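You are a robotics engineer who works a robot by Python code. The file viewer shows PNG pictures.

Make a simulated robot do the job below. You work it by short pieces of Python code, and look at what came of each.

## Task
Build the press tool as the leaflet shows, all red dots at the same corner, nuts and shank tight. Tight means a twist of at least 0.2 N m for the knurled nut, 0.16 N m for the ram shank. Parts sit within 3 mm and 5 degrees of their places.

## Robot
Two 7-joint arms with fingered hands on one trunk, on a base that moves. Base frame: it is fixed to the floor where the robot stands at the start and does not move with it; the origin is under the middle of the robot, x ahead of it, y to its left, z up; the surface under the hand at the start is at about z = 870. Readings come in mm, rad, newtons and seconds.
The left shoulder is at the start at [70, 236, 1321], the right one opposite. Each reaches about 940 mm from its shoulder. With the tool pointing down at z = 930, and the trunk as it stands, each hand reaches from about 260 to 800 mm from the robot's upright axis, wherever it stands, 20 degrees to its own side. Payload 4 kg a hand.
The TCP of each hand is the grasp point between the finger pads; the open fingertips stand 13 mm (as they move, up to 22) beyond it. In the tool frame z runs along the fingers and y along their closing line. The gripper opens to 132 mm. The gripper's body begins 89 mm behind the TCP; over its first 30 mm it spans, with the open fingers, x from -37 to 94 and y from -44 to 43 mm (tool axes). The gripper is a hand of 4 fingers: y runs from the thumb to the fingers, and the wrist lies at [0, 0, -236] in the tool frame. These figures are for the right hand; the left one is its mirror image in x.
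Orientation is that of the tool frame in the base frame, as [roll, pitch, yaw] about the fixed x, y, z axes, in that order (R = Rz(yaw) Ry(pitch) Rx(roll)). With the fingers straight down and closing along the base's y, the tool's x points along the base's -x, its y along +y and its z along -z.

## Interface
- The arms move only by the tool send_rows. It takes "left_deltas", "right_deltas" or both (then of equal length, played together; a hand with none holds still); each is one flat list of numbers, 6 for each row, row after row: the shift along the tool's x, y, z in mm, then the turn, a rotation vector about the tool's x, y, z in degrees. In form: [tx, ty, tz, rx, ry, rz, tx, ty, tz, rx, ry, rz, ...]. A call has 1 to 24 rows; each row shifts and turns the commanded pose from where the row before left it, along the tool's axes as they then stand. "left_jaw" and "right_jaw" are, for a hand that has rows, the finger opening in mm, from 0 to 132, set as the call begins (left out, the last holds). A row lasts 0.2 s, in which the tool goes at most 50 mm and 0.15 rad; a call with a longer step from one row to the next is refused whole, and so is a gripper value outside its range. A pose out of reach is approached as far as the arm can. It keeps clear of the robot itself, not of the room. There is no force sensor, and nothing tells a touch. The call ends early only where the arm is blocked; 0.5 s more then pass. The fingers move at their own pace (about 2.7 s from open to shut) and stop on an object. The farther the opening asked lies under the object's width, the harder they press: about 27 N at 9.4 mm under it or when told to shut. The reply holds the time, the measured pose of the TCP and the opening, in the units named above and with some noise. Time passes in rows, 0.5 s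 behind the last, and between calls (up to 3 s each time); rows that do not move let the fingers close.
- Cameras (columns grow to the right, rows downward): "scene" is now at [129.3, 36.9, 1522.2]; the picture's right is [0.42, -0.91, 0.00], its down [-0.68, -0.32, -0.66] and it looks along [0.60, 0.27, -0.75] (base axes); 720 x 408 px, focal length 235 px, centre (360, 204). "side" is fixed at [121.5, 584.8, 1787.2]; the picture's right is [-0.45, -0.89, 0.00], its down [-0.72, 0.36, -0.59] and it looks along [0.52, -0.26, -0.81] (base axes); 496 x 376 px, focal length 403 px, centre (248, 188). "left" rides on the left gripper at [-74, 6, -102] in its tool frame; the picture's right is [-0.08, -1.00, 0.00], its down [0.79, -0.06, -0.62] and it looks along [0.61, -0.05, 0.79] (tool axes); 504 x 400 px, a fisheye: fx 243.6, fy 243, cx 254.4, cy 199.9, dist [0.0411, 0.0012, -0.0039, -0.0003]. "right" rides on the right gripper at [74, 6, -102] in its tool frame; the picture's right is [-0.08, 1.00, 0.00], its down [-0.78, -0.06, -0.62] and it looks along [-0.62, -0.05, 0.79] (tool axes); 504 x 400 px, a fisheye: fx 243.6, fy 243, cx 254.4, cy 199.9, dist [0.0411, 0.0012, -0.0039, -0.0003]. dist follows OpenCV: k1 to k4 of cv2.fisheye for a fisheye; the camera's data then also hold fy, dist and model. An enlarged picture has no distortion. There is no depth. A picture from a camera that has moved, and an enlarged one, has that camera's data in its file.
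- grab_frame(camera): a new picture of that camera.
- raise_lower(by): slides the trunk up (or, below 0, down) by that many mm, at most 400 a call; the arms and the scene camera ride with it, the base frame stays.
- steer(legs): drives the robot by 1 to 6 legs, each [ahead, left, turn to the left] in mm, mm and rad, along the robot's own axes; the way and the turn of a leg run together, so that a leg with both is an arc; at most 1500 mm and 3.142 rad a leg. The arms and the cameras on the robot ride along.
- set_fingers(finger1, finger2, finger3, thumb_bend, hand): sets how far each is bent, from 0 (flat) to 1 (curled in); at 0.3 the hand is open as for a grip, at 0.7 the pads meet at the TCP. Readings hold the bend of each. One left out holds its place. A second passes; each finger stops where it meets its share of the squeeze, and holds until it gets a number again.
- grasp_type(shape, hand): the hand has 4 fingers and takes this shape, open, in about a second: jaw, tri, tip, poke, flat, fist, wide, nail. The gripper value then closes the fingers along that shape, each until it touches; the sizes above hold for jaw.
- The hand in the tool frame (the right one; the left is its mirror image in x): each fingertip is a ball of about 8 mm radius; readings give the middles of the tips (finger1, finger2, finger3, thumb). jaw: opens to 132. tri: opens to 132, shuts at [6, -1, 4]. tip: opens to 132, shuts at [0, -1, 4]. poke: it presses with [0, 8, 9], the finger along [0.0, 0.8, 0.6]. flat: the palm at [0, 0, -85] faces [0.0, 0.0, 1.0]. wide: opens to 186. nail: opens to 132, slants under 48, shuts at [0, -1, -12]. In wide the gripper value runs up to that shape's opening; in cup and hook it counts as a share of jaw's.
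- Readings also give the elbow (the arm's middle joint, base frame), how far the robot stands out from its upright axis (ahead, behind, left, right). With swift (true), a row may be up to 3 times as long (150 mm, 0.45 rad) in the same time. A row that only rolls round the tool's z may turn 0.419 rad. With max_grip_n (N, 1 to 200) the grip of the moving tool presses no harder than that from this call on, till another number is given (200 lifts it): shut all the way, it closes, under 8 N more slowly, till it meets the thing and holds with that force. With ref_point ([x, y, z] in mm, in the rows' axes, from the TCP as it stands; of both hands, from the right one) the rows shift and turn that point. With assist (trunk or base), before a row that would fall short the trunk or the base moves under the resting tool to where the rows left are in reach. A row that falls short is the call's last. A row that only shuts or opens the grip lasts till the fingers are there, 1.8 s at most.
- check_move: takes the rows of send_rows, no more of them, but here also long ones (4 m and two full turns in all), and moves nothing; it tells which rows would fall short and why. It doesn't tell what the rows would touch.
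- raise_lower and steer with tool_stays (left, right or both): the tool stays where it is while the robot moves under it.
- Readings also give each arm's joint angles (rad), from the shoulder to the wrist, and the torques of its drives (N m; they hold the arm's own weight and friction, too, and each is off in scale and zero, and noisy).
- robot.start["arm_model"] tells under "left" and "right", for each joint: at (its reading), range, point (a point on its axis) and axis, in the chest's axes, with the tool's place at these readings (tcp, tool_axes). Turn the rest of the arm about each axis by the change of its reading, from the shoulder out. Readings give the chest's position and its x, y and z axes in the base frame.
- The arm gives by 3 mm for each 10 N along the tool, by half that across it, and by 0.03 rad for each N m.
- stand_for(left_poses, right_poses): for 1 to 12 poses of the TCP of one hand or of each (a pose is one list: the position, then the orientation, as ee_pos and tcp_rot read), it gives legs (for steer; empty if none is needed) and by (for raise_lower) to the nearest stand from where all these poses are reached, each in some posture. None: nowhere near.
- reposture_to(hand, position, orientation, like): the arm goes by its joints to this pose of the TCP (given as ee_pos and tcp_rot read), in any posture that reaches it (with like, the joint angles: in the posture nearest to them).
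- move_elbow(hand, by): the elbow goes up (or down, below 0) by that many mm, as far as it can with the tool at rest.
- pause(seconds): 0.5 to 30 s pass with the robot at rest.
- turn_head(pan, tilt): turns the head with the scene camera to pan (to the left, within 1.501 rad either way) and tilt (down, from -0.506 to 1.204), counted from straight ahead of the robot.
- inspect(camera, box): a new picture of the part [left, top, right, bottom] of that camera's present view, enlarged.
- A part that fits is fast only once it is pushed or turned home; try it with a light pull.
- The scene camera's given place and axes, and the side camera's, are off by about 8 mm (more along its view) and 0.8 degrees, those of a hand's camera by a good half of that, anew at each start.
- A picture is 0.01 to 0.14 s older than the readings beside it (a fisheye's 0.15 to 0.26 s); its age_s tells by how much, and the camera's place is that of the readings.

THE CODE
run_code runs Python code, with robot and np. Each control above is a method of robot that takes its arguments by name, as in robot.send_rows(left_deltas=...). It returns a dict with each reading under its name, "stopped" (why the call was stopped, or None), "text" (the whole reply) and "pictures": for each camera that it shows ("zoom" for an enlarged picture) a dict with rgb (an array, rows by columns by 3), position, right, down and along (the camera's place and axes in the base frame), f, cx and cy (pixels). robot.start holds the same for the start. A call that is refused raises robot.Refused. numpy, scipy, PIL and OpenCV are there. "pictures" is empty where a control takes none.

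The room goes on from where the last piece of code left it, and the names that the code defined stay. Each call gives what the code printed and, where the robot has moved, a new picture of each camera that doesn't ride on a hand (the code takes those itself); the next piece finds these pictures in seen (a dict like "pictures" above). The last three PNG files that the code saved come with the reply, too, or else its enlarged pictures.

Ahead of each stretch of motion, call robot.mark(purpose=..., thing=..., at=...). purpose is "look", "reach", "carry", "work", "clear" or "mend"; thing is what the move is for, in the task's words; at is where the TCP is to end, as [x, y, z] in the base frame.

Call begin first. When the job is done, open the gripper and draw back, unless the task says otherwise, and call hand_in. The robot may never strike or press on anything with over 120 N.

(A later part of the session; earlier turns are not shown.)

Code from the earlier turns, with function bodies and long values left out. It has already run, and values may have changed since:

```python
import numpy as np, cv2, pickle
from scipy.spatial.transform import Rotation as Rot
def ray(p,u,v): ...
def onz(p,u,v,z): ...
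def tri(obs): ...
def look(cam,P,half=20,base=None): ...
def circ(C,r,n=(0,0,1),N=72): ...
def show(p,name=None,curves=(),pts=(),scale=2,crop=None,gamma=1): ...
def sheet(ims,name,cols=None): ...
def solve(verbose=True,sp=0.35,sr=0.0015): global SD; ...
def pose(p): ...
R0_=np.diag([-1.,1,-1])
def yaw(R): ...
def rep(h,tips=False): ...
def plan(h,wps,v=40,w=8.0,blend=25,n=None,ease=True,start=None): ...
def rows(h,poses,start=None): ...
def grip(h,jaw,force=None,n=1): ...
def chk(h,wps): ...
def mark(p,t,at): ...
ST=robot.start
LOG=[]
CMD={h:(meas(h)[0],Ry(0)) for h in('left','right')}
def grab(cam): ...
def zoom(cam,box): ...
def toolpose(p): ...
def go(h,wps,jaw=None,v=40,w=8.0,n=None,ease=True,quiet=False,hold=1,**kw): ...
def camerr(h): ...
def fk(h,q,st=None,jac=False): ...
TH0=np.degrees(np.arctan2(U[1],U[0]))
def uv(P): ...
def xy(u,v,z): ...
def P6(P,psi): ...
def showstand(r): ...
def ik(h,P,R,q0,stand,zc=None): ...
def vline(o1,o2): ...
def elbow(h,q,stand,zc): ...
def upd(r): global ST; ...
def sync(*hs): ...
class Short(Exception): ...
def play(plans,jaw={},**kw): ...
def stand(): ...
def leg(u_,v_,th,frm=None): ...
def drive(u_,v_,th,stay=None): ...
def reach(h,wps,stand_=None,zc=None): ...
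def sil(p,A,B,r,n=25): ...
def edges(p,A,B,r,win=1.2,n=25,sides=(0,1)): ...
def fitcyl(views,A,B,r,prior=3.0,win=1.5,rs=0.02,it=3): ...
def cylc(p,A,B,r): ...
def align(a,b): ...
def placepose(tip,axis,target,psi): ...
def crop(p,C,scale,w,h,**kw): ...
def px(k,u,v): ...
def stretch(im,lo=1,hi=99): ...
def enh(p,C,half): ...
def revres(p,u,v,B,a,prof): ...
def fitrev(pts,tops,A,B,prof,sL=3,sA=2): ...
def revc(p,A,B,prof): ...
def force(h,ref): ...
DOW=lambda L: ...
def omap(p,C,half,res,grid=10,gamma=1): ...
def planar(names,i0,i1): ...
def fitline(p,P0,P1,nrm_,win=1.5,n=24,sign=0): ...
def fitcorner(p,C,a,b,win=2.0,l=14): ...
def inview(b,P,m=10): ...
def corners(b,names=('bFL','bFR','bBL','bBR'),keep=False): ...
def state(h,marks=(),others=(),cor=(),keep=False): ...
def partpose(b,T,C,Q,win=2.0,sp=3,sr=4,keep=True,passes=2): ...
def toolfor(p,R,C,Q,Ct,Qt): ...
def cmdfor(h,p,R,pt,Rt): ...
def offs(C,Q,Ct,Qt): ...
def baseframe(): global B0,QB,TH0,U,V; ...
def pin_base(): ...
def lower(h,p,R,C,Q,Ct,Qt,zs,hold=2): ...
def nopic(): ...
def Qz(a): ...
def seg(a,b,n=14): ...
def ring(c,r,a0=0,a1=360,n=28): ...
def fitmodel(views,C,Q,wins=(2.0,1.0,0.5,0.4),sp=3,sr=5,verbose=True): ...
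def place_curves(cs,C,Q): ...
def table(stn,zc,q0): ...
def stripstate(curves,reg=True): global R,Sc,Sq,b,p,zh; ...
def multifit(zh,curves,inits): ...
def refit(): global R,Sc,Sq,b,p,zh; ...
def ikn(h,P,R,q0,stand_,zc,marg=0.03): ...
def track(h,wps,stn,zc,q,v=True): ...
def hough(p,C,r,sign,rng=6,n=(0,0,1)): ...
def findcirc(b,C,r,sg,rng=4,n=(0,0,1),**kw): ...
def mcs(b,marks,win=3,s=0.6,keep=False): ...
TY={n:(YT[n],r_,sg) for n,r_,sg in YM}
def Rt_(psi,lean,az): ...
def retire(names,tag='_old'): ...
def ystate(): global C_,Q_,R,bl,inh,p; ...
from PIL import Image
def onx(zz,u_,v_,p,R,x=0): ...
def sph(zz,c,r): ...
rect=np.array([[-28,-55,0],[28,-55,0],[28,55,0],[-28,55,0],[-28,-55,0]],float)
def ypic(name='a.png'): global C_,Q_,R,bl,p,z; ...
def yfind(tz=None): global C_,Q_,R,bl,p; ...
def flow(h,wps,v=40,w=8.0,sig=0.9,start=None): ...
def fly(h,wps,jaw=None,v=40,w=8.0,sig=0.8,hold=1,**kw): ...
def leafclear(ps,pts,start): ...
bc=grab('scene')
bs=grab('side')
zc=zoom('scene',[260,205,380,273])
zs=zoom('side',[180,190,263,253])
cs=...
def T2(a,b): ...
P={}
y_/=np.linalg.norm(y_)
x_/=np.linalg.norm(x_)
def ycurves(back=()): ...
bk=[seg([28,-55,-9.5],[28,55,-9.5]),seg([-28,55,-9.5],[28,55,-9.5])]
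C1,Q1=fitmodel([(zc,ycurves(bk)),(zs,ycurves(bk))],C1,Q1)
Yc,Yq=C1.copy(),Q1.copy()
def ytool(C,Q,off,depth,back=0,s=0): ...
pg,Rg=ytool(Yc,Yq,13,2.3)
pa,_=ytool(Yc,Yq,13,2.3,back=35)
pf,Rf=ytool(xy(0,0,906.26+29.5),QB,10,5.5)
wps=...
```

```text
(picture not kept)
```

```python
def marg(h,q):
    rg=np.array(robot.start['arm_model'][h]['range']); return np.minimum(q-rg[:,0],rg[:,1]-q)
for h in ('left','right'):
  for zc_ in (1431,1380,1320,1260):
    for off in (28,23,18,13):
        out=[]
        q=np.array(ST[h+'_joint angles'])
        for back in (30,0):
            P_,R_=ytool(Yc,Yq,off,2.3,back=back)
            q,e=ik(h,P_,R_,q,stand(),zc_); out.append('%.1f m%.2f(j%d)'%(e,marg(h,q).min(),marg(h,q).argmin()+1))
        print(h,zc_,'tilt',58-off,out,q,elbow(h,q,stand(),zc_).round())
nopic()
```

```text
left 1431 tilt 30 ['0.0 m0.04(j3)', '0.0 m0.02(j3)'] [ 1.53  0.14 -2.55  1.16 -1.16  0.25 -0.16] [ -50.  316. 1392.]
left 1431 tilt 35 ['0.0 m0.02(j3)', '0.0 m0.02(j3)'] [ 1.47  0.07 -2.55  1.04 -1.26  0.28 -0.21] [ -60.  293. 1371.]
left 1431 tilt 40 ['0.0 m0.02(j3)', '0.0 m0.02(j3)'] [ 1.39 -0.   -2.55  0.86 -1.37  0.28 -0.3 ] [ -75.  271. 1343.]
left 1431 tilt 45 ['10.4 m0.02(j5)', '6.1 m0.02(j5)'] [ 1.33 -0.05 -2.55  0.75 -1.45  0.26 -0.35] [ -88.  257. 1323.]
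left 1380 tilt 30 ['0.0 m0.04(j3)', '0.0 m0.02(j3)'] [ 1.67  0.18 -2.54  1.31 -1.19  0.28 -0.13] [ -45.  327. 1387.]
left 1380 tilt 35 ['0.0 m0.02(j3)', '0.0 m0.02(j3)'] [ 1.61  0.11 -2.55  1.21 -1.28  0.3  -0.17] [ -52.  303. 1368.]
left 1380 tilt 40 ['0.0 m0.02(j3)', '0.0 m0.02(j3)'] [ 1.55  0.04 -2.55  1.07 -1.38  0.31 -0.23] [ -61.  281. 1345.]
left 1380 tilt 45 ['11.1 m0.02(j5)', '6.8 m0.02(j5)'] [ 1.5   0.   -2.55  1.01 -1.45  0.3  -0.26] [ -67.  270. 1330.]
left 1320 tilt 30 ['0.0 m0.07(j3)', '0.0 m0.05(j3)'] [ 1.81  0.22 -2.52  1.43 -1.25  0.32 -0.13] [ -47.  340. 1375.]
left 1320 tilt 35 ['0.0 m0.03(j3)', '0.0 m0.02(j3)'] [ 1.77  0.14 -2.55  1.35 -1.31  0.35 -0.15] [ -51.  313. 1361.]
left 1320 tilt 40 ['0.0 m0.02(j3)', '0.0 m0.02(j3)'] [ 1.71  0.07 -2.55  1.25 -1.41  0.36 -0.19] [ -56.  291. 1341.]
left 1320 tilt 45 ['13.6 m0.02(j5)', '9.7 m0.02(j5)'] [ 1.68  0.04 -2.55  1.22 -1.45  0.34 -0.19] [ -59.  283. 1332.]
left 1260 tilt 30 ['0.0 m0.09(j3)', '0.0 m0.07(j3)'] [ 1.93  0.24 -2.49  1.51 -1.31  0.37 -0.15] [ -55.  353. 1357.]
left 1260 tilt 35 ['0.0 m0.06(j5)', '0.0 m0.04(j3)'] [ 1.9   0.16 -2.52  1.45 -1.37  0.4  -0.16] [ -57.  325. 1347.]
left 1260 tilt 40 ['2.5 m0.02(j5)', '0.0 m0.02(j3)'] [ 1.85  0.09 -2.55  1.36 -1.44  0.43 -0.2 ] [ -61.  299. 1331.]
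left 1260 tilt 45 ['17.4 m0.02(j5)', '13.9 m0.02(j5)'] [ 1.85  0.08 -2.55  1.39 -1.45  0.4  -0.17] [ -62.  295. 1330.]
right 1431 tilt 30 ['27.8 m0.02(j2)', '38.5 m0.02(j2)'] [ 1.23 -0.38 -2.08  0.63 -0.57  0.4  -0.65] [-224.    8. 1311.]
right 1431 tilt 35 ['21.5 m0.02(j2)', '33.1 m0.02(j2)'] [ 1.22 -0.38 -2.17  0.6  -0.43  0.52 -0.56] [-225.    7. 1307.]
right 1431 tilt 40 ['16.5 m0.02(j2)', '28.9 m0.02(j2)'] [ 1.2  -0.38 -2.24  0.55 -0.3   0.61 -0.48] [-228.    7. 1299.]
right 1431 tilt 45 ['13.5 m0.02(j2)', '26.1 m0.02(j2)'] [ 1.17 -0.38 -2.29  0.49 -0.18  0.69 -0.42] [-233.    8. 1288.]
right 1380 tilt 30 ['18.6 m0.02(j2)', '28.1 m0.02(j2)'] [ 1.34 -0.38 -2.06  0.69 -0.62  0.46 -0.59] [-213.    5. 1293.]
right 1380 tilt 35 ['11.2 m0.02(j2)', '21.7 m0.02(j2)'] [ 1.33 -0.38 -2.15  0.66 -0.48  0.57 -0.51] [-214.    3. 1289.]
right 1380 tilt 40 ['5.0 m0.02(j2)', '16.3 m0.02(j2)'] [ 1.31 -0.38 -2.22  0.62 -0.35  0.66 -0.43] [-216.    3. 1281.]
right 1380 tilt 45 ['0.4 m0.02(j2)', '12.2 m0.02(j2)'] [ 1.27 -0.38 -2.27  0.56 -0.21  0.75 -0.36] [-220.    3. 1268.]
right 1320 tilt 30 ['10.5 m0.02(j2)', '18.9 m0.02(j2)'] [ 1.47 -0.38 -2.05  0.76 -0.66  0.53 -0.5 ] [-204.    2. 1274.]
right 1320 tilt 35 ['2.0 m0.02(j2)', '11.4 m0.02(j2)'] [ 1.47 -0.38 -2.13  0.73 -0.52  0.64 -0.43] [-205.    0. 1270.]
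right 1320 tilt 40 ['0.0 m0.06(j2)', '4.7 m0.02(j2)'] [ 1.44 -0.38 -2.2   0.69 -0.38  0.73 -0.36] [-206.   -0. 1262.]
right 1320 tilt 45 ['0.0 m0.11(j2)', '0.0 m0.02(j2)'] [ 1.38 -0.38 -2.13  0.59 -0.41  0.79 -0.46] [-210.    2. 1242.]
right 1260 tilt 30 ['4.8 m0.02(j2)', '12.4 m0.02(j2)'] [ 1.61 -0.38 -2.05  0.82 -0.66  0.62 -0.4 ] [-201.    0. 1258.]
right 1260 tilt 35 ['0.0 m0.05(j2)', '3.9 m0.02(j2)'] [ 1.6  -0.38 -2.12  0.79 -0.53  0.71 -0.33] [-201.   -1. 1253.]
right 1260 tilt 40 ['0.0 m0.12(j2)', '0.0 m0.05(j2)'] [ 1.55 -0.35 -2.06  0.75 -0.55  0.73 -0.41] [-201.   -9. 1237.]
right 1260 tilt 45 ['0.0 m0.16(j2)', '0.0 m0.10(j2)'] [ 1.55 -0.3  -2.14  0.82 -0.32  0.76 -0.27] [-200.  -27. 1234.]
at 191 s; pictures: n.png
```

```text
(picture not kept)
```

```python
OFF=25
pg,Rg=ytool(Yc,Yq,OFF,2.3); pa,_=ytool(Yc,Yq,OFF,2.3,back=30)
mark('mend','stripper plate',pg)
r=upd(robot.grasp_type(shape='tip',hand='left')); sync('left')
wps=[(xy(15,70,1000),Rt_(TH0+90,8,90)),(xy(62,240,985),Rt_(TH0+90,28,90)),(pa,Rg,25)]
ps=flow('left',wps,42,8,0.7); print(len(ps))
pts=[np.array(t) for t in ST['left_fingertips']]; print(pts)
print(min(np.linalg.norm((uv(q+Q@t)-[126,200,944])) for q,Q in ps for t in pts))
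t=robot.check_move(left_deltas=rows('left',ps))['text']; print(t)
if t.startswith('every'):
    play({'left':ps+[ps[-1]]*2},{'left':126},max_grip_n=200); rep('left',True)
    bl=grab('left'); p,R=toolpose(bl); C_,Q_=Yc.copy(),Yq.copy()
    C_,Q_=partpose(bl,TY,C_,Q_,keep=False,win=3); print(C_-Yc,'in tool',R.T@(C_-p))
    show(bl,'a.png',scale=2,gamma=0.8,curves=[sph(bl,p+R@np.array(t),8) for t in ST['left_fingertips']]+place_curves(ycurves(),C_,Q_))
```

```text
12
[array([-23.1, 100.6, -10.9]), array([ 0.2, 71.9,  6.6]), array([ 22.7, 102.3, -12.2]), array([  0.4, -71.9,   5.2])]
41.59854246539814
every row is in reach
left fingertips at the last pose, as now bent (base frame): [[521.0, 367.0, 961.0], [552.0, 367.0, 935.0], [533.0, 330.0, 937.0], [688.0, 413.0, 936.0]]
left t 195.1 pos [620.5 387.5 939.9] yaw 108.59 tilt [31.61 10.6 ] | meas-cmd [-0.22 -1.27  0.53] [ 0.54  0.16 -0.3 ] | w 126.7 q [ 1.54  0.11 -2.48  1.15 -1.29  0.25 -0.17]
  tips [[-23.1, 99.7, -10.2], [0.3, 71.7, 6.5], [23.7, 103.1, -12.4], [0.4, -72.6, 4.8]] bend [0.03, 0.32, 0.01, 0.32]
part [] sd [3. 3. 3.] [4. 4. 4.]
[0. 0. 0.] in tool [ 0.62 -1.05 31.47]
at 195 s; pictures: scene, side, a.png
```

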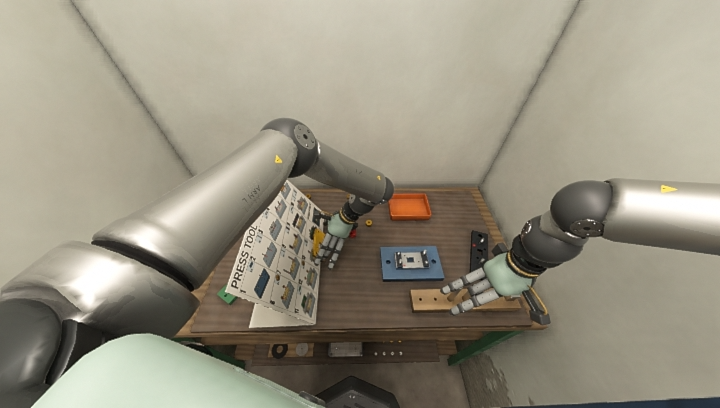

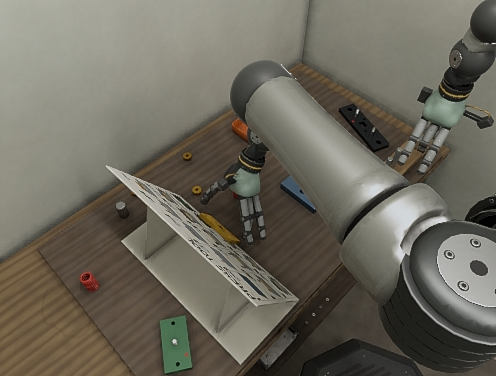

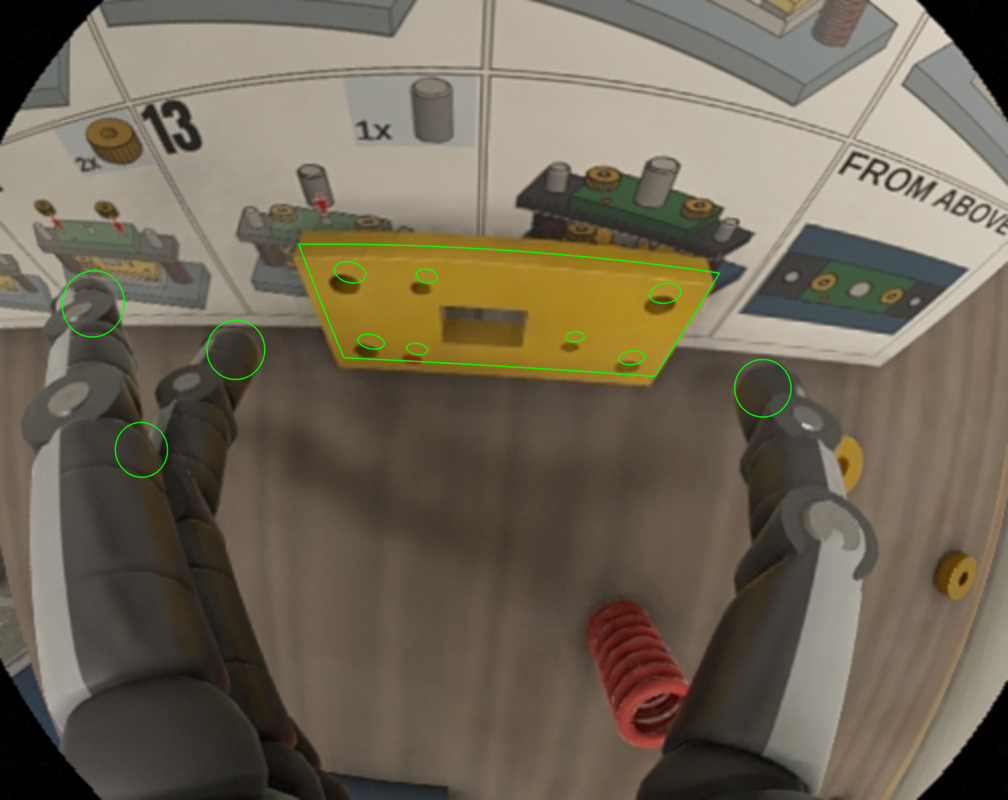

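```python
def shiftfit(b,C,Q,uvpix,pt):
    "shift the guess so that part point pt lies on the ray of a picked pixel"
    o=pose(b)[0]; d=ray(b,*uvpix); X=C+Q@np.array(pt,float); return C+(o+d*((X-o)@d)-X)
C0_=shiftfit(bl,Yc,Yq,(412/2,359/2),TY['ydot'][0])
C_,Q_=partpose(bl,TY,C0_,Yq,keep=False,win=3); print(uv(C_),(C_-Yc)@Yq,'in tool',R.T@(C_-p)); print(np.degrees(Rot.from_matrix(Yq.T@Q_).as_rotvec()))
z=zoom('left',[90,90,420,230])
C_,Q_=fitmodel([(z,ycurves([seg([28,-55,-9.5],[28,55,-9.5])]))],C_,Q_); print(uv(C_),(C_-Yc)@Yq,'in tool',R.T@(C_-p)); print(np.degrees(Rot.from_matrix(Yq.T@Q_).as_rotvec()))
im=show(z,None,scale=2.5,gamma=0.7,curves=[sph(bl,p+R@np.array(t),8) for t in ST['left_fingertips']]+place_curves(ycurves(),C_,Q_)); print(im.shape); Image.fromarray(im[300:950]).save('a.png')
```

```text
part [('y1', 4.26, 0.06), ('y2', 4.29, 0.03), ('y3', 4.31, 0.04), ('y4', 4.27, 0.06), ('ydot', 3.47, 0.12), ('yp1', 2.81, 0.01), ('yp2', 2.81, 0.01)] sd [0.03 0.03 0.1 ] [0.11 0.11 0.04]
[ 68.18 309.73 912.99] [-2.05  1.29  2.73] in tool [ 3.62  0.22 29.83]
[ 0.13 -0.07 -0.26]
model inl 0.86 n 266 sd [0.02 0.01 0.06] [0.05 0.07 0.02]
[ 68.24 309.65 913.02] [-2.07  1.23  2.82] in tool [ 3.68  0.16 29.76]
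[ 0.08 -0.05 -0.15]
(1260, 1260, 3)
at 195 s; pictures: a.png
```

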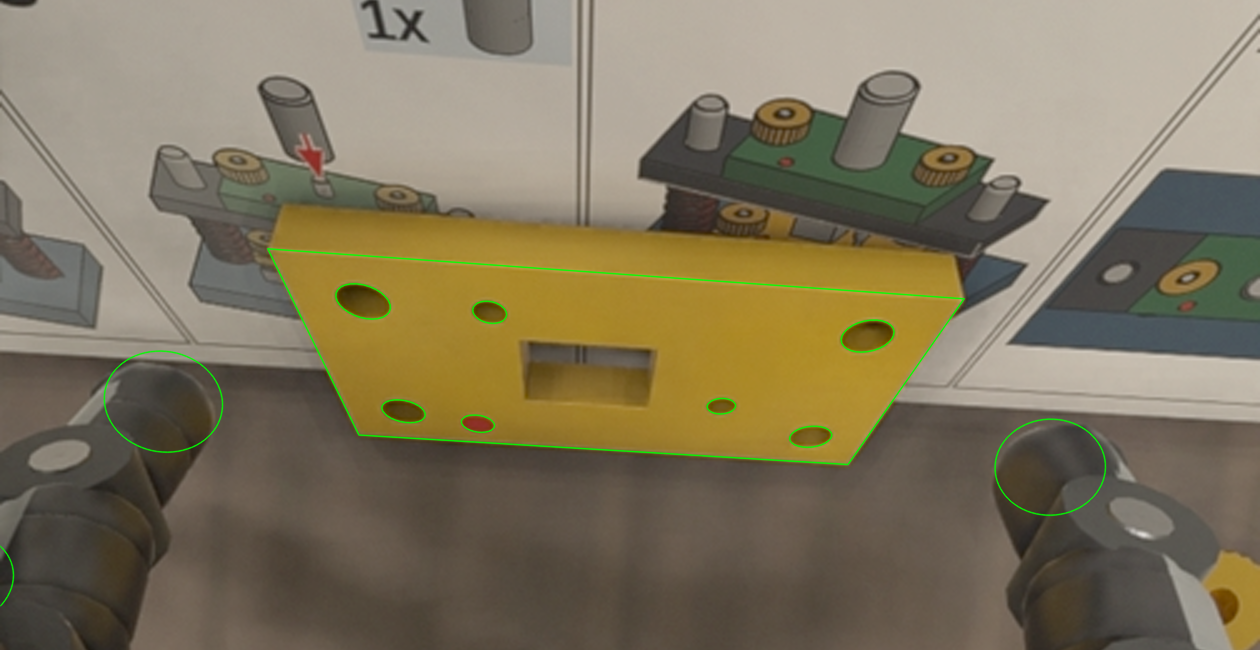

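```python
def ytool(C,Q,off,depth,back=0,s=0):
    R0=np.stack([-Q[:,0],Q[:,1],-Q[:,2]],1); R1=Rot.from_rotvec(Q[:,1]*np.radians(off)).as_matrix()@R0
    return C+Q@np.array([s,0,-depth])-R1@np.array([0,-0.5,4.5+back]),R1
def ylook(name='a.png',box=(90,110,420,270)):
    global bl,p,R,C_,Q_,z
    bl=grab('left'); p,R=toolpose(bl); z=zoom('left',list(box))
    C_,Q_=fitmodel([(z,ycurves()[:4])],C_,Q_,wins=(5,3,2),sr=1,verbose=False)
    C_,Q_=partpose(bl,TY,C_,Q_,keep=False,win=2.5)
    print('plate',uv(C_),'lean %.1f'%np.degrees(np.arccos(Q_[2,2])),'in tool',R.T@(C_-p),'rot',np.degrees(Rot.from_matrix((R@R0_).T@Q_).as_rotvec()))
    print('tips in plate',[(Q_.T@(p+R@np.array(t)-C_)).round(1).tolist() for t in ST['left_fingertips']])
    im=show(z,None,scale=2.5,gamma=0.7,curves=[sph(bl,p+R@np.array(t),8) for t in ST['left_fingertips']]+place_curves(ycurves()[:4],C_,Q_)); Image.fromarray(im[280:980]).save(name)
pt,Rt=ytool(C_,Q_,OFF,3.0); pc,Rc=cmdfor('left',p,R,pt,Rt)
ref=LOG[-1]
go('left',[(pc-Rc[:,2]*10,Rc,12),(pc,Rc,5)],jaw=120,hold=2); print(force('left',ref))
ylook()
```

```text
left t 196.8 pos [616.  401.3 915.8] yaw 109.09 tilt [30.55 10.7 ] | meas-cmd [0.19 0.06 1.12] [ 0.1   0.05 -0.1 ] | w 118.2 q [ 1.49  0.14 -2.46  1.11 -1.27  0.2  -0.2 ]
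  tips [[-23.0, 102.0, -10.6], [0.0, 67.9, 5.1], [23.1, 100.0, -10.5], [0.3, -68.4, 3.3]] bend [0.01, 0.34, 0.03, 0.35]
[ 0.68  1.93 -2.32]
part [('y1', 4.2, 0.07), ('y2', 4.27, 0.03), ('y3', 4.3, 0.02), ('y4', 4.26, 0.06), ('ydot', 3.48, 0.13), ('yp1', 2.77, 0.02), ('yp2', 2.81, 0.02)] sd [0.03 0.03 0.08] [0.1  0.1  0.04]
plate [ 68.75 312.44 913.07] lean 57.9 in tool [ 0.15 -0.24  3.14] rot [ -0.06 -25.38  -0.26]
tips in plate [[26.4, 102.3, 2.7], [-1.0, 68.1, -1.7], [-15.3, 100.1, 22.4], [0.1, -68.2, -0.2]]
at 197 s; pictures: scene, side, a.png
```

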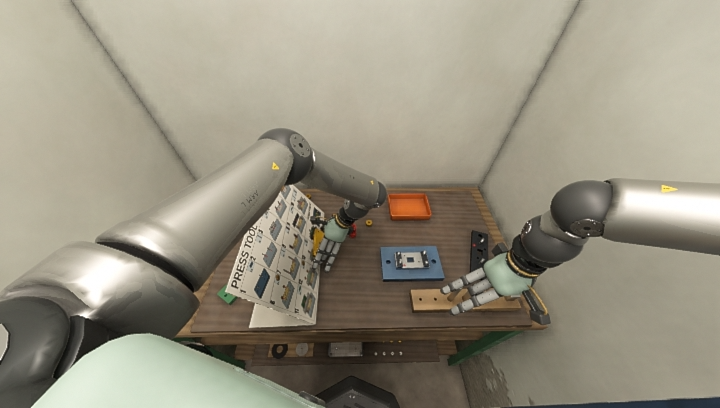

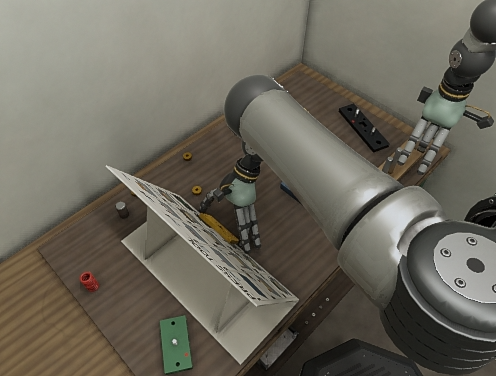

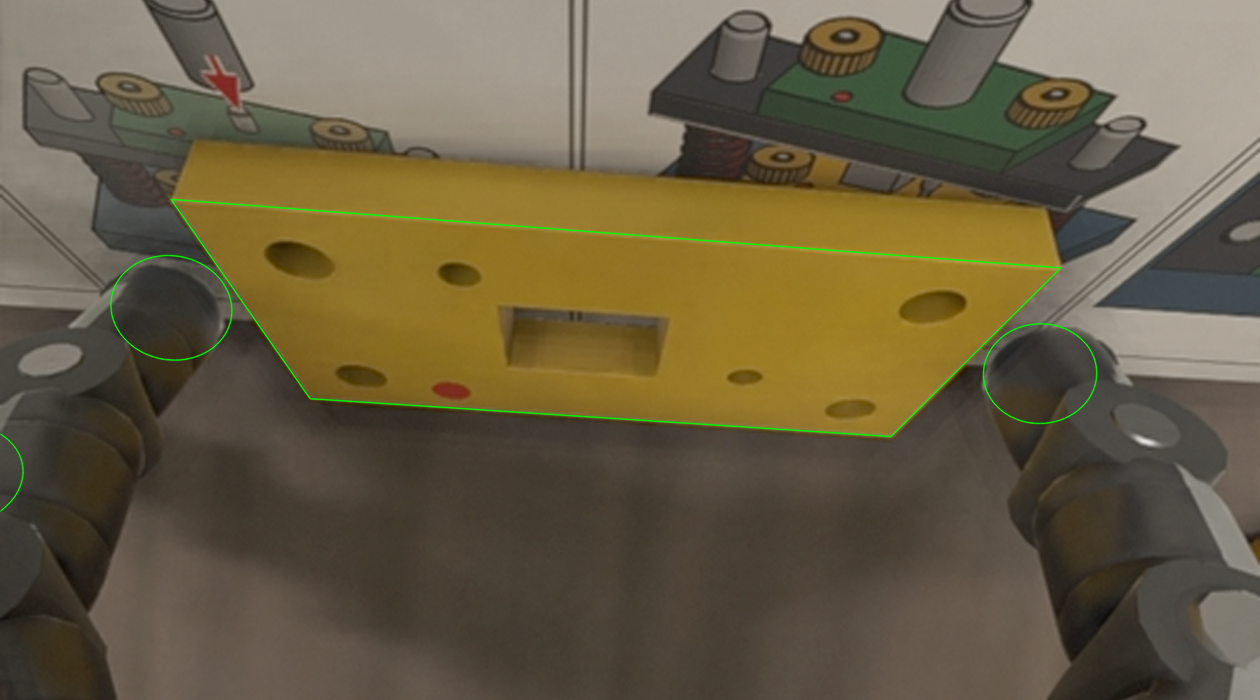

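```python
c,Rc=CMD['left']; ref=LOG[-1]
t=c-Q_[:,2]*2.6+Q_[:,0]*0.3
play({'left':[(t,Rc)]*3}); rep('left'); print(force('left',ref)); ylook('a.png')
grip('left',0,7); print(force('left',ref)); ylook('b.png')
```

```text
left t 197.5 pos [614.9 402.2 915.2] yaw 109.09 tilt [30.55 10.7 ] | meas-cmd [-0.14 -1.27  1.65] [ 0.1   0.05 -0.1 ] | w 118.2 q [ 1.49  0.15 -2.46  1.12 -1.27  0.2  -0.2 ]
[-0.23 -0.71 -0.55]
part [('y1', 4.23, 0.06), ('y2', 4.26, 0.02), ('y3', 4.27, 0.03), ('y4', 4.26, 0.06), ('ydot', 3.48, 0.11), ('yp1', 2.75, 0.01), ('yp2', 2.81, 0.02)] sd [0.03 0.03 0.08] [0.1  0.1  0.04]
plate [ 67.98 311.54 913.71] lean 57.7 in tool [ 1.25 -0.2   0.97] rot [ -0.07 -25.3   -0.24]
tips in plate [[26.5, 102.3, 0.3], [-0.9, 68.1, -4.1], [-15.2, 100.1, 19.9], [0.1, -68.2, -2.7]]
left t 199.2 pos [614.3 402.6 914.7] yaw 109.41 tilt [30.5  11.03] | meas-cmd [-0.74 -0.87  1.15] [0.11 0.21 0.22] | w 105.9 q [ 1.49  0.15 -2.46  1.11 -1.27  0.2  -0.2 ]
  tips [[-23.6, 89.6, -3.2], [-1.0, 60.5, 5.4], [23.1, 87.3, -1.2], [-0.3, -63.6, 4.9]] bend [0.14, 0.39, 0.18, 0.37]
[ 1.23  0.33 -0.36]
part [('y1', 4.23, 0.07), ('y2', 4.36, 0.03), ('y3', 4.28, 0.02), ('y4', 4.3, 0.02), ('ydot', 3.48, 0.11), ('yp1', 2.79, 0.03), ('yp2', 2.8, 0.02)] sd [0.03 0.03 0.08] [0.1  0.1  0.04]
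plate [ 67.99 312.13 912.96] lean 57.1 in tool [ 1.38 -0.66  1.18] rot [  0.14 -24.65   0.03]
tips in plate [[24.5, 90.2, -6.7], [0.4, 61.1, -5.0], [-18.8, 88.0, 11.0], [-0.0, -63.0, -3.9]]
at 199 s; pictures: scene, side, a.png, b.png
```

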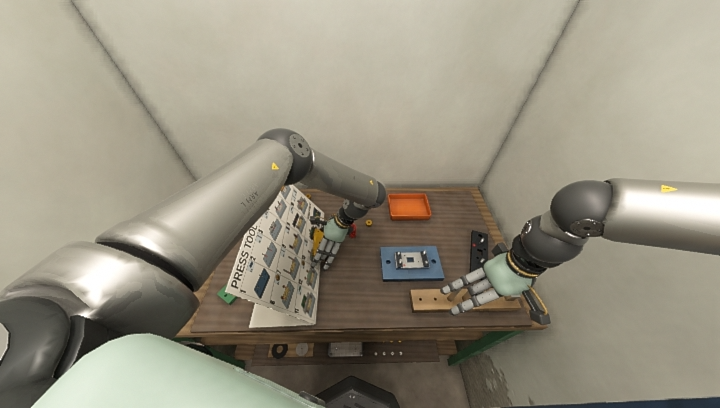

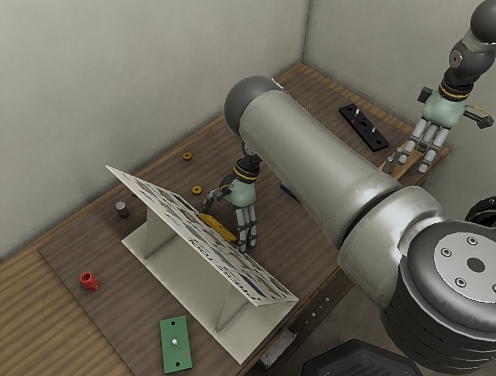

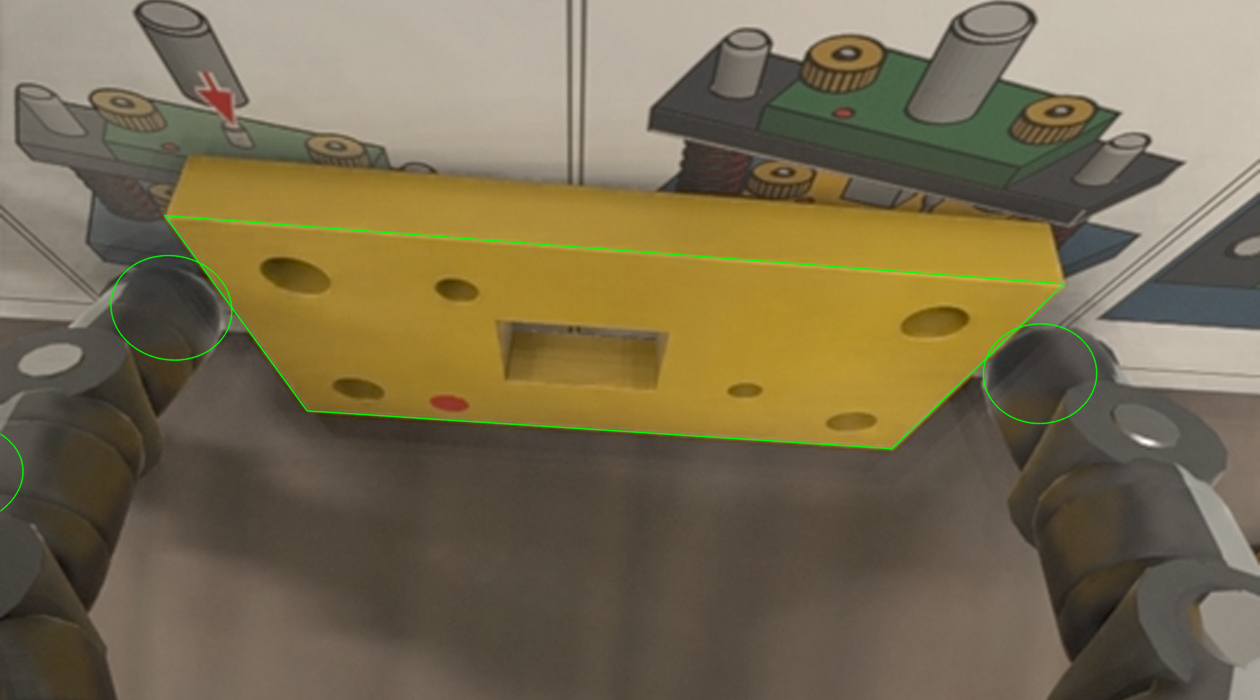

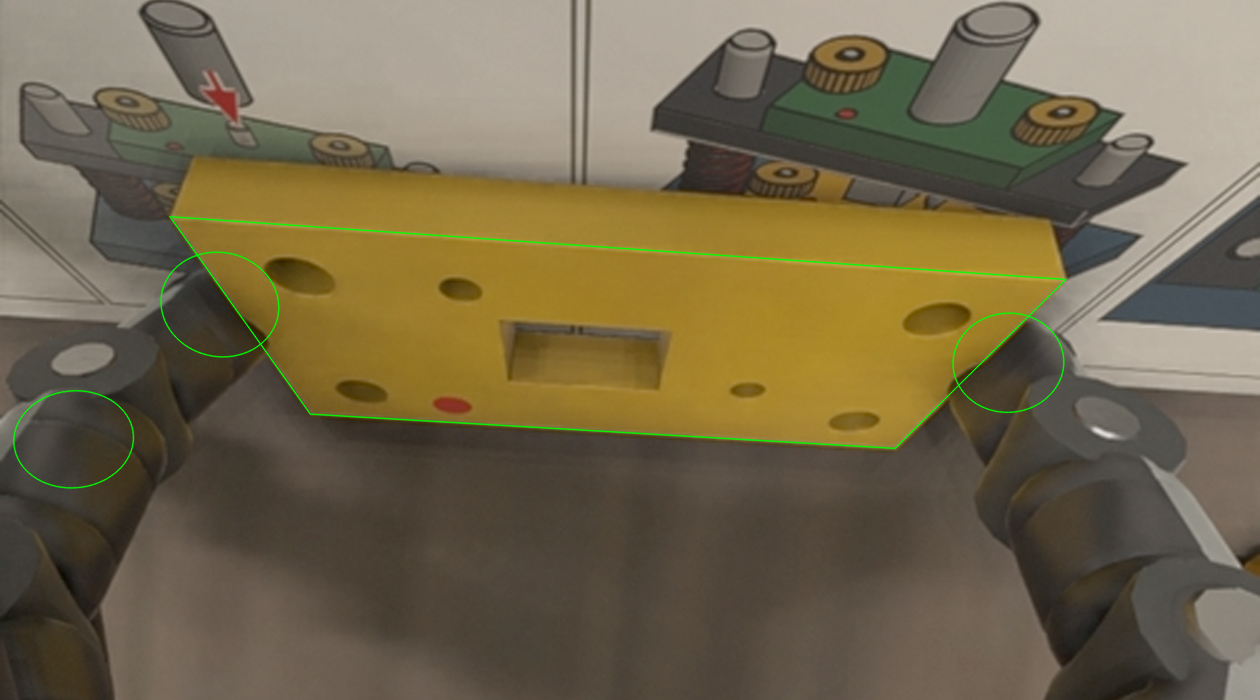

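```python
inh=(R.T@(C_-p),R.T@Q_)
ax=Q_[:,1].copy(); ax[2]=0; ax/=np.linalg.norm(ax); outw=np.cross([0,0,1],ax); print(outw@QB)
b0=np.degrees(np.arccos(Q_[2,2])); E0=C_+Q_@np.array([-28,0,-9.5]); gam=60.4
dl=lambda b:56*np.sin(np.radians(gam-b))/np.sin(np.radians(gam))
def ladder(b,lift=0):
    Q=Rot.from_rotvec(ax*np.radians(b0-b)).as_matrix()@Q_
    E=E0+outw*(dl(b)-dl(b0)); return E-Q@np.array([-28,0,-9.5])+Q[:,2]*lift,Q
ps=[]
for b_,l_ in ((56,1.5),(53,2),(49,2),(45.5,1.5),(43.5,0.5),(43,-0.4)):
    Cb,Qb=ladder(b_,l_); ps.append(cmdfor('left',p,R,*toolfor(p,R,C_,Q_,Cb,Qb))); print(uv(Cb),np.degrees(np.arccos(Qb[2,2])))
ref=LOG[-1]
play({'left':ps+[ps[-1]]*2},max_grip_n=10); rep('left',True); print(force('left',ref))
C_,Q_=Cb,Qb; ylook('a.png'); print('low edge',uv(C_+Q_@np.array([-28,0,-9.5])),'up edge',uv(C_+Q_@np.array([28,0,-9.5])))
bs=grab('side'); show(look('side',C_,70,bs),'b.png',scale=2)
```

```text
[ 0.02 -1.    0.  ]
[ 68.05 310.2  913.65] 56.00000581296333
[ 68.1  307.97 913.57] 53.000022399610856
[ 68.16 305.56 912.97] 49.00004668455819
[ 68.2  303.82 911.97] 45.500070482217865
[ 68.21 303.31 910.82] 43.50008539798371
[ 68.2  303.62 910.04] 43.00008929854268
left t 201.0 pos [619.1 394.3 912.9] yaw 109.57 tilt [17.23  6.62] | meas-cmd [ 1.35 -1.52  2.45] [0.14 0.51 0.39] | w 108.7 q [ 1.51  0.41 -2.26  1.31 -1.18  0.05 -0.24]
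  tips [[-22.8, 83.4, 0.8], [0.2, 58.9, 5.2], [23.2, 77.9, 3.6], [0.5, -64.2, 4.2]] bend [0.2, 0.39, 0.27, 0.35]
[-2.96 -0.36  2.2 ]
part [('y1', 4.3, 0.05), ('y2', 4.32, 0.02), ('y3', 4.3, 0.01), ('y4', 4.34, 0.04), ('ydot', 3.47, 0.08), ('yp1', 2.82, 0.01), ('yp2', 2.84, 0.02)] sd [0.03 0.03 0.08] [0.1  0.11 0.04]
plate [ 70.97 302.25 911.21] lean 39.1 in tool [ 1.54 -1.64  1.25] rot [ -0.44 -20.52   0.03]
tips in plate [[23.1, 85.1, -7.5], [-0.0, 60.6, -3.7], [-21.0, 79.5, 6.0], [-0.2, -62.5, -3.6]]
low edge [ 71.26 286.51 886.19] up edge [ 70.37 329.96 921.5 ]
at 201 s; pictures: scene, side, a.png, b.png
```

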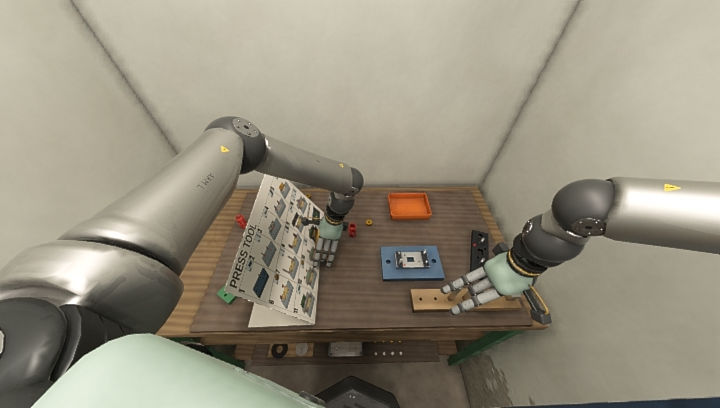

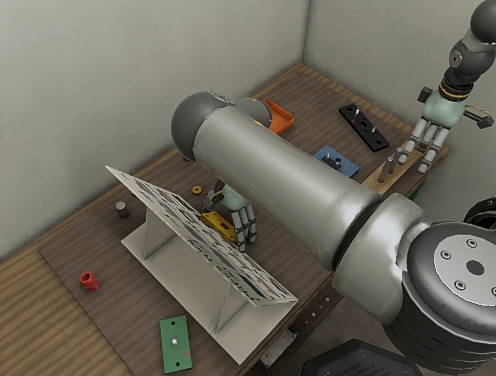

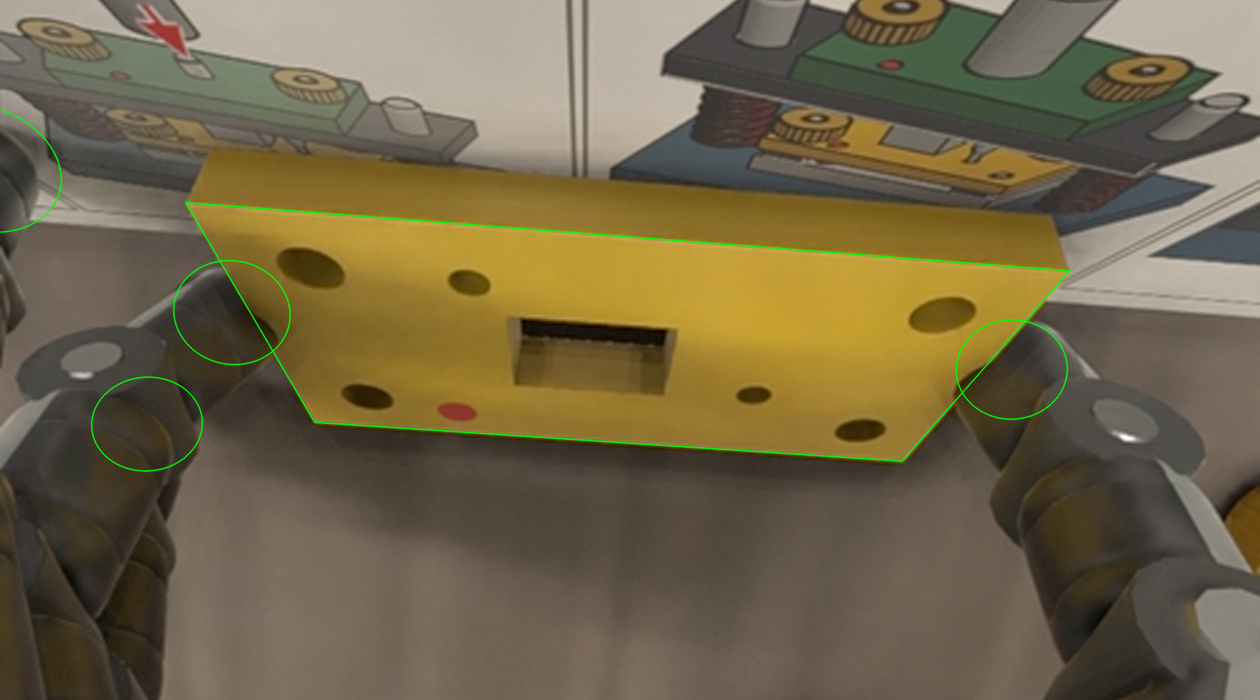

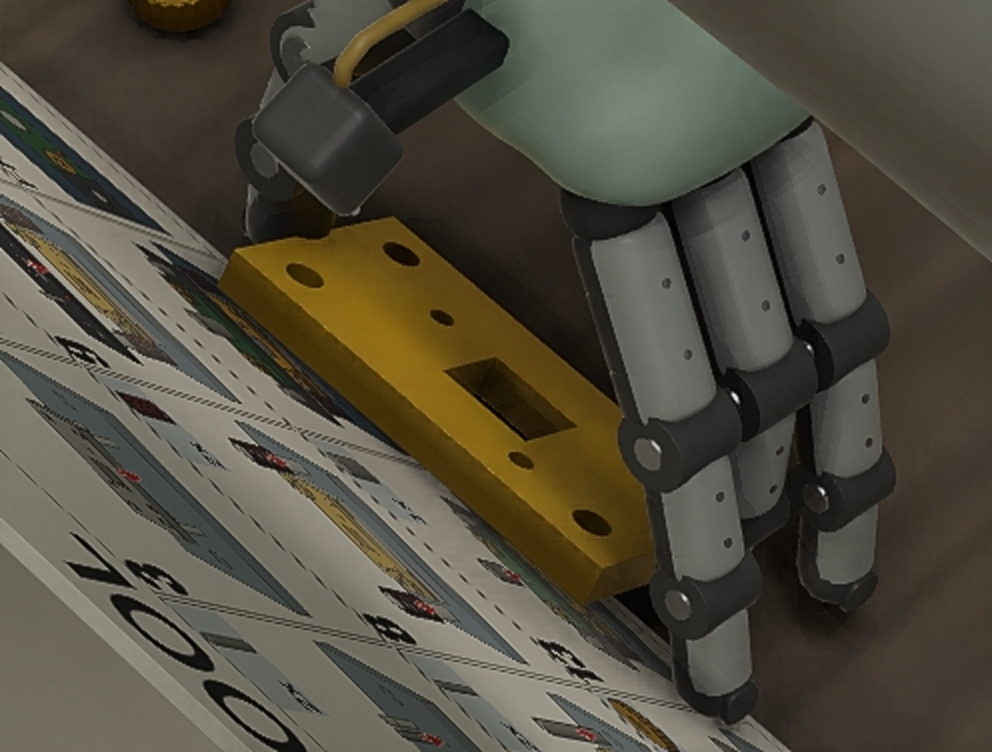

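```python
pt,Rt=ytool(C_,Q_,11,7.6); pt=pt-Rt@np.array([0,-1.1,0]); pc,Rc=cmdfor('left',p,R,pt,Rt); print((pc-CMD['left'][0])@Q_)
ref=LOG[-1]
ps=plan('left',[(pc,Rc)],n=4)
play({'left':ps+[ps[-1]]*2},max_grip_n=2); rep('left',True); print(force('left',ref))
ylook('a.png'); print('low edge',uv(C_+Q_@np.array([-28,0,-9.5])),'up edge',uv(C_+Q_@np.array([28,0,-9.5])))
bs=grab('side'); show(look('side',C_,70,bs),'b.png',scale=2)
```

```text
[-1.02 -0.03 -3.82]
left t 202.8 pos [618.7 397.  906. ] yaw 108.67 tilt [26.63  8.54] | meas-cmd [ 1.47 -0.36 -0.84] [ 0.32 -0.04 -0.24] | w 105.4 q [ 1.46  0.25 -2.31  1.15 -1.29  0.07 -0.24]
  tips [[-22.9, 93.3, -5.4], [-0.4, 60.7, 4.9], [23.0, 95.4, -5.9], [0.5, -64.2, 4.2]] bend [0.11, 0.38, 0.1, 0.37]
[ 1.24 -2.85 -1.01]
part [('y1', 4.3, 0.05), ('y2', 4.37, 0.02), ('y3', 4.34, 0.02), ('y4', 4.35, 0.03), ('ydot', 3.47, 0.09), ('yp1', 2.87, 0.0), ('yp2', 2.85, 0.02)] sd [0.03 0.03 0.08] [0.11 0.12 0.04]
plate [ 70.44 303.33 907.82] lean 35.6 in tool [ 1.47 -0.63 -2.84] rot [ 0.75 -7.6   0.23]
tips in plate [[24.8, 93.8, -1.9], [1.0, 61.2, -8.7], [-20.6, 96.2, 4.6], [-0.2, -63.7, -6.3]]
low edge [ 70.74 286.1  883.79] up edge [ 69.8  331.62 916.4 ]
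at 203 s; pictures: scene, side, a.png, b.png
```

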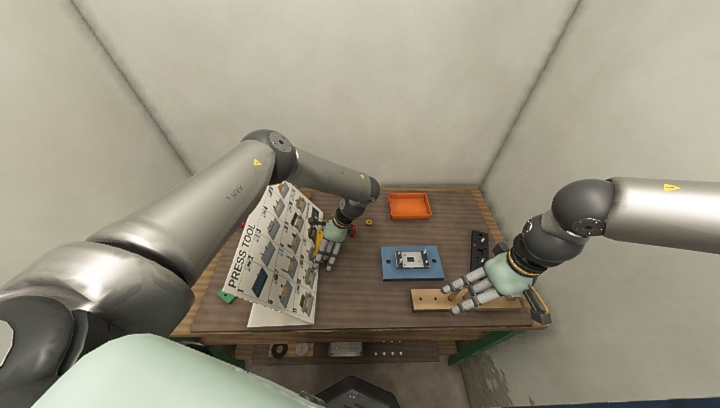

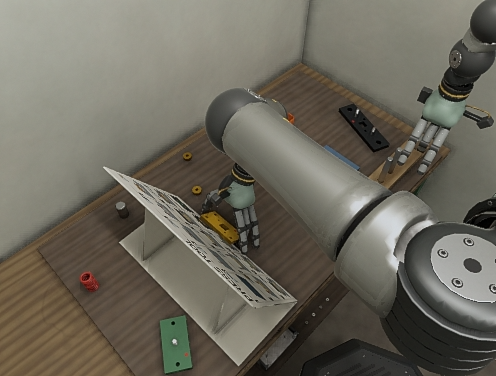

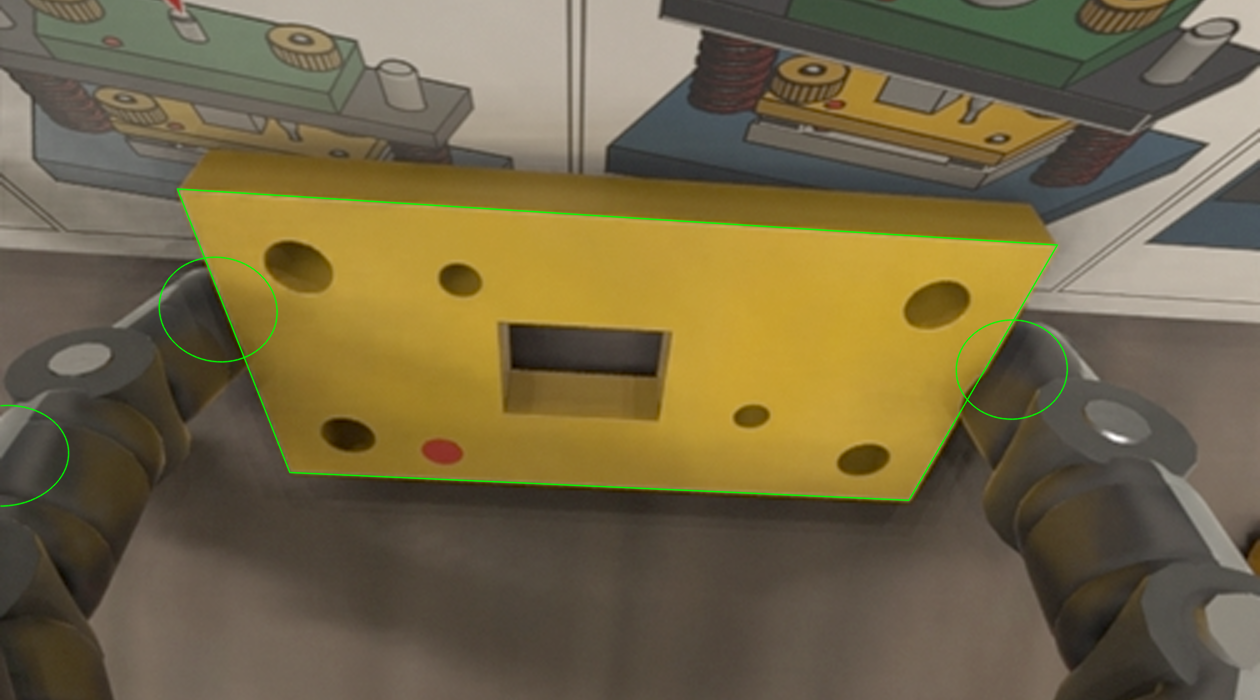

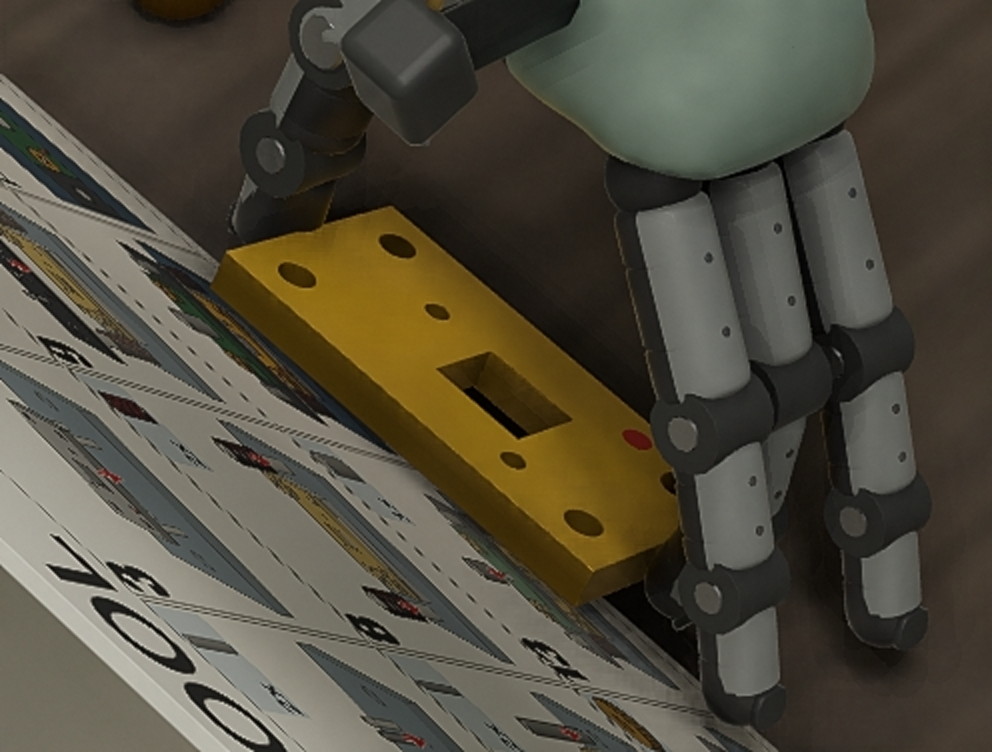

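```python
inh=(R.T@(C_-p),R.T@Q_)
mark('carry','stripper plate',xy(0,0,930))
c,Rc=CMD['left']
Qm=Rot.from_euler('z',80,degrees=True).as_matrix()@QB
pm,Rm=cmdfor('left',p,R,*toolfor(p,R,C_,Q_,xy(50,262,945),Qm))
ps=[(c,Rc),(c+Q_[:,2]*1.5,Rc)]+flow('left',[(c+Q_[:,2]*16,Rc,10),(pm,Rm,18)],w=7,sig=0.5,start=(c+Q_[:,2]*1.5,Rc))
pts=[np.array(t) for t in ST['left_fingertips']]+[inh[0]+inh[1]@np.array([a,b,-9.5]) for a in(-28,0,28) for b in (-55,0,55)]
print(len(ps),min(np.linalg.norm((uv(q+Q@t)-[126,200,944])) for q,Q in ps for t in pts))
play({'left':ps+[ps[-1]]*2},max_grip_n=20); rep('left',True)
b=grab('left'); p,R=toolpose(b); C_,Q_=p+R@inh[0],R@inh[1]; ylook('a.png')
```

```text
11 38.68956368749282
left t 206.3 pos [612.6 348.4 942.8] yaw 97.69 tilt [-7.3  -1.59] | meas-cmd [ 1.25 -2.03 -0.02] [ 0.46  0.23 -0.28] | w 105.4 q [ 1.53  0.78 -2.09  1.65 -0.9  -0.01 -0.54]
  tips [[-23.4, 79.4, 4.5], [-0.3, 59.1, 5.0], [23.2, 78.3, 4.6], [0.1, -62.2, 3.7]] bend [0.25, 0.39, 0.26, 0.37]
part [('y1', 4.36, 0.05), ('y2', 4.31, 0.01), ('y3', 4.32, 0.01), ('y4', 4.37, 0.03), ('ydot', 3.48, 0.08), ('yp1', 2.81, 0.01), ('yp2', 2.88, 0.02)] sd [0.03 0.06 0.06] [0.11 0.1  0.08]
plate [ 49.37 260.35 945.28] lean 0.2 in tool [ 1.51 -0.74 -2.3 ] rot [ 0.49 -7.76  0.22]
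tips in plate [[24.0, 80.0, -10.8], [1.0, 59.8, -8.0], [-22.2, 79.1, -4.6], [0.4, -61.5, -5.6]]
at 206 s; pictures: scene, side, a.png
```

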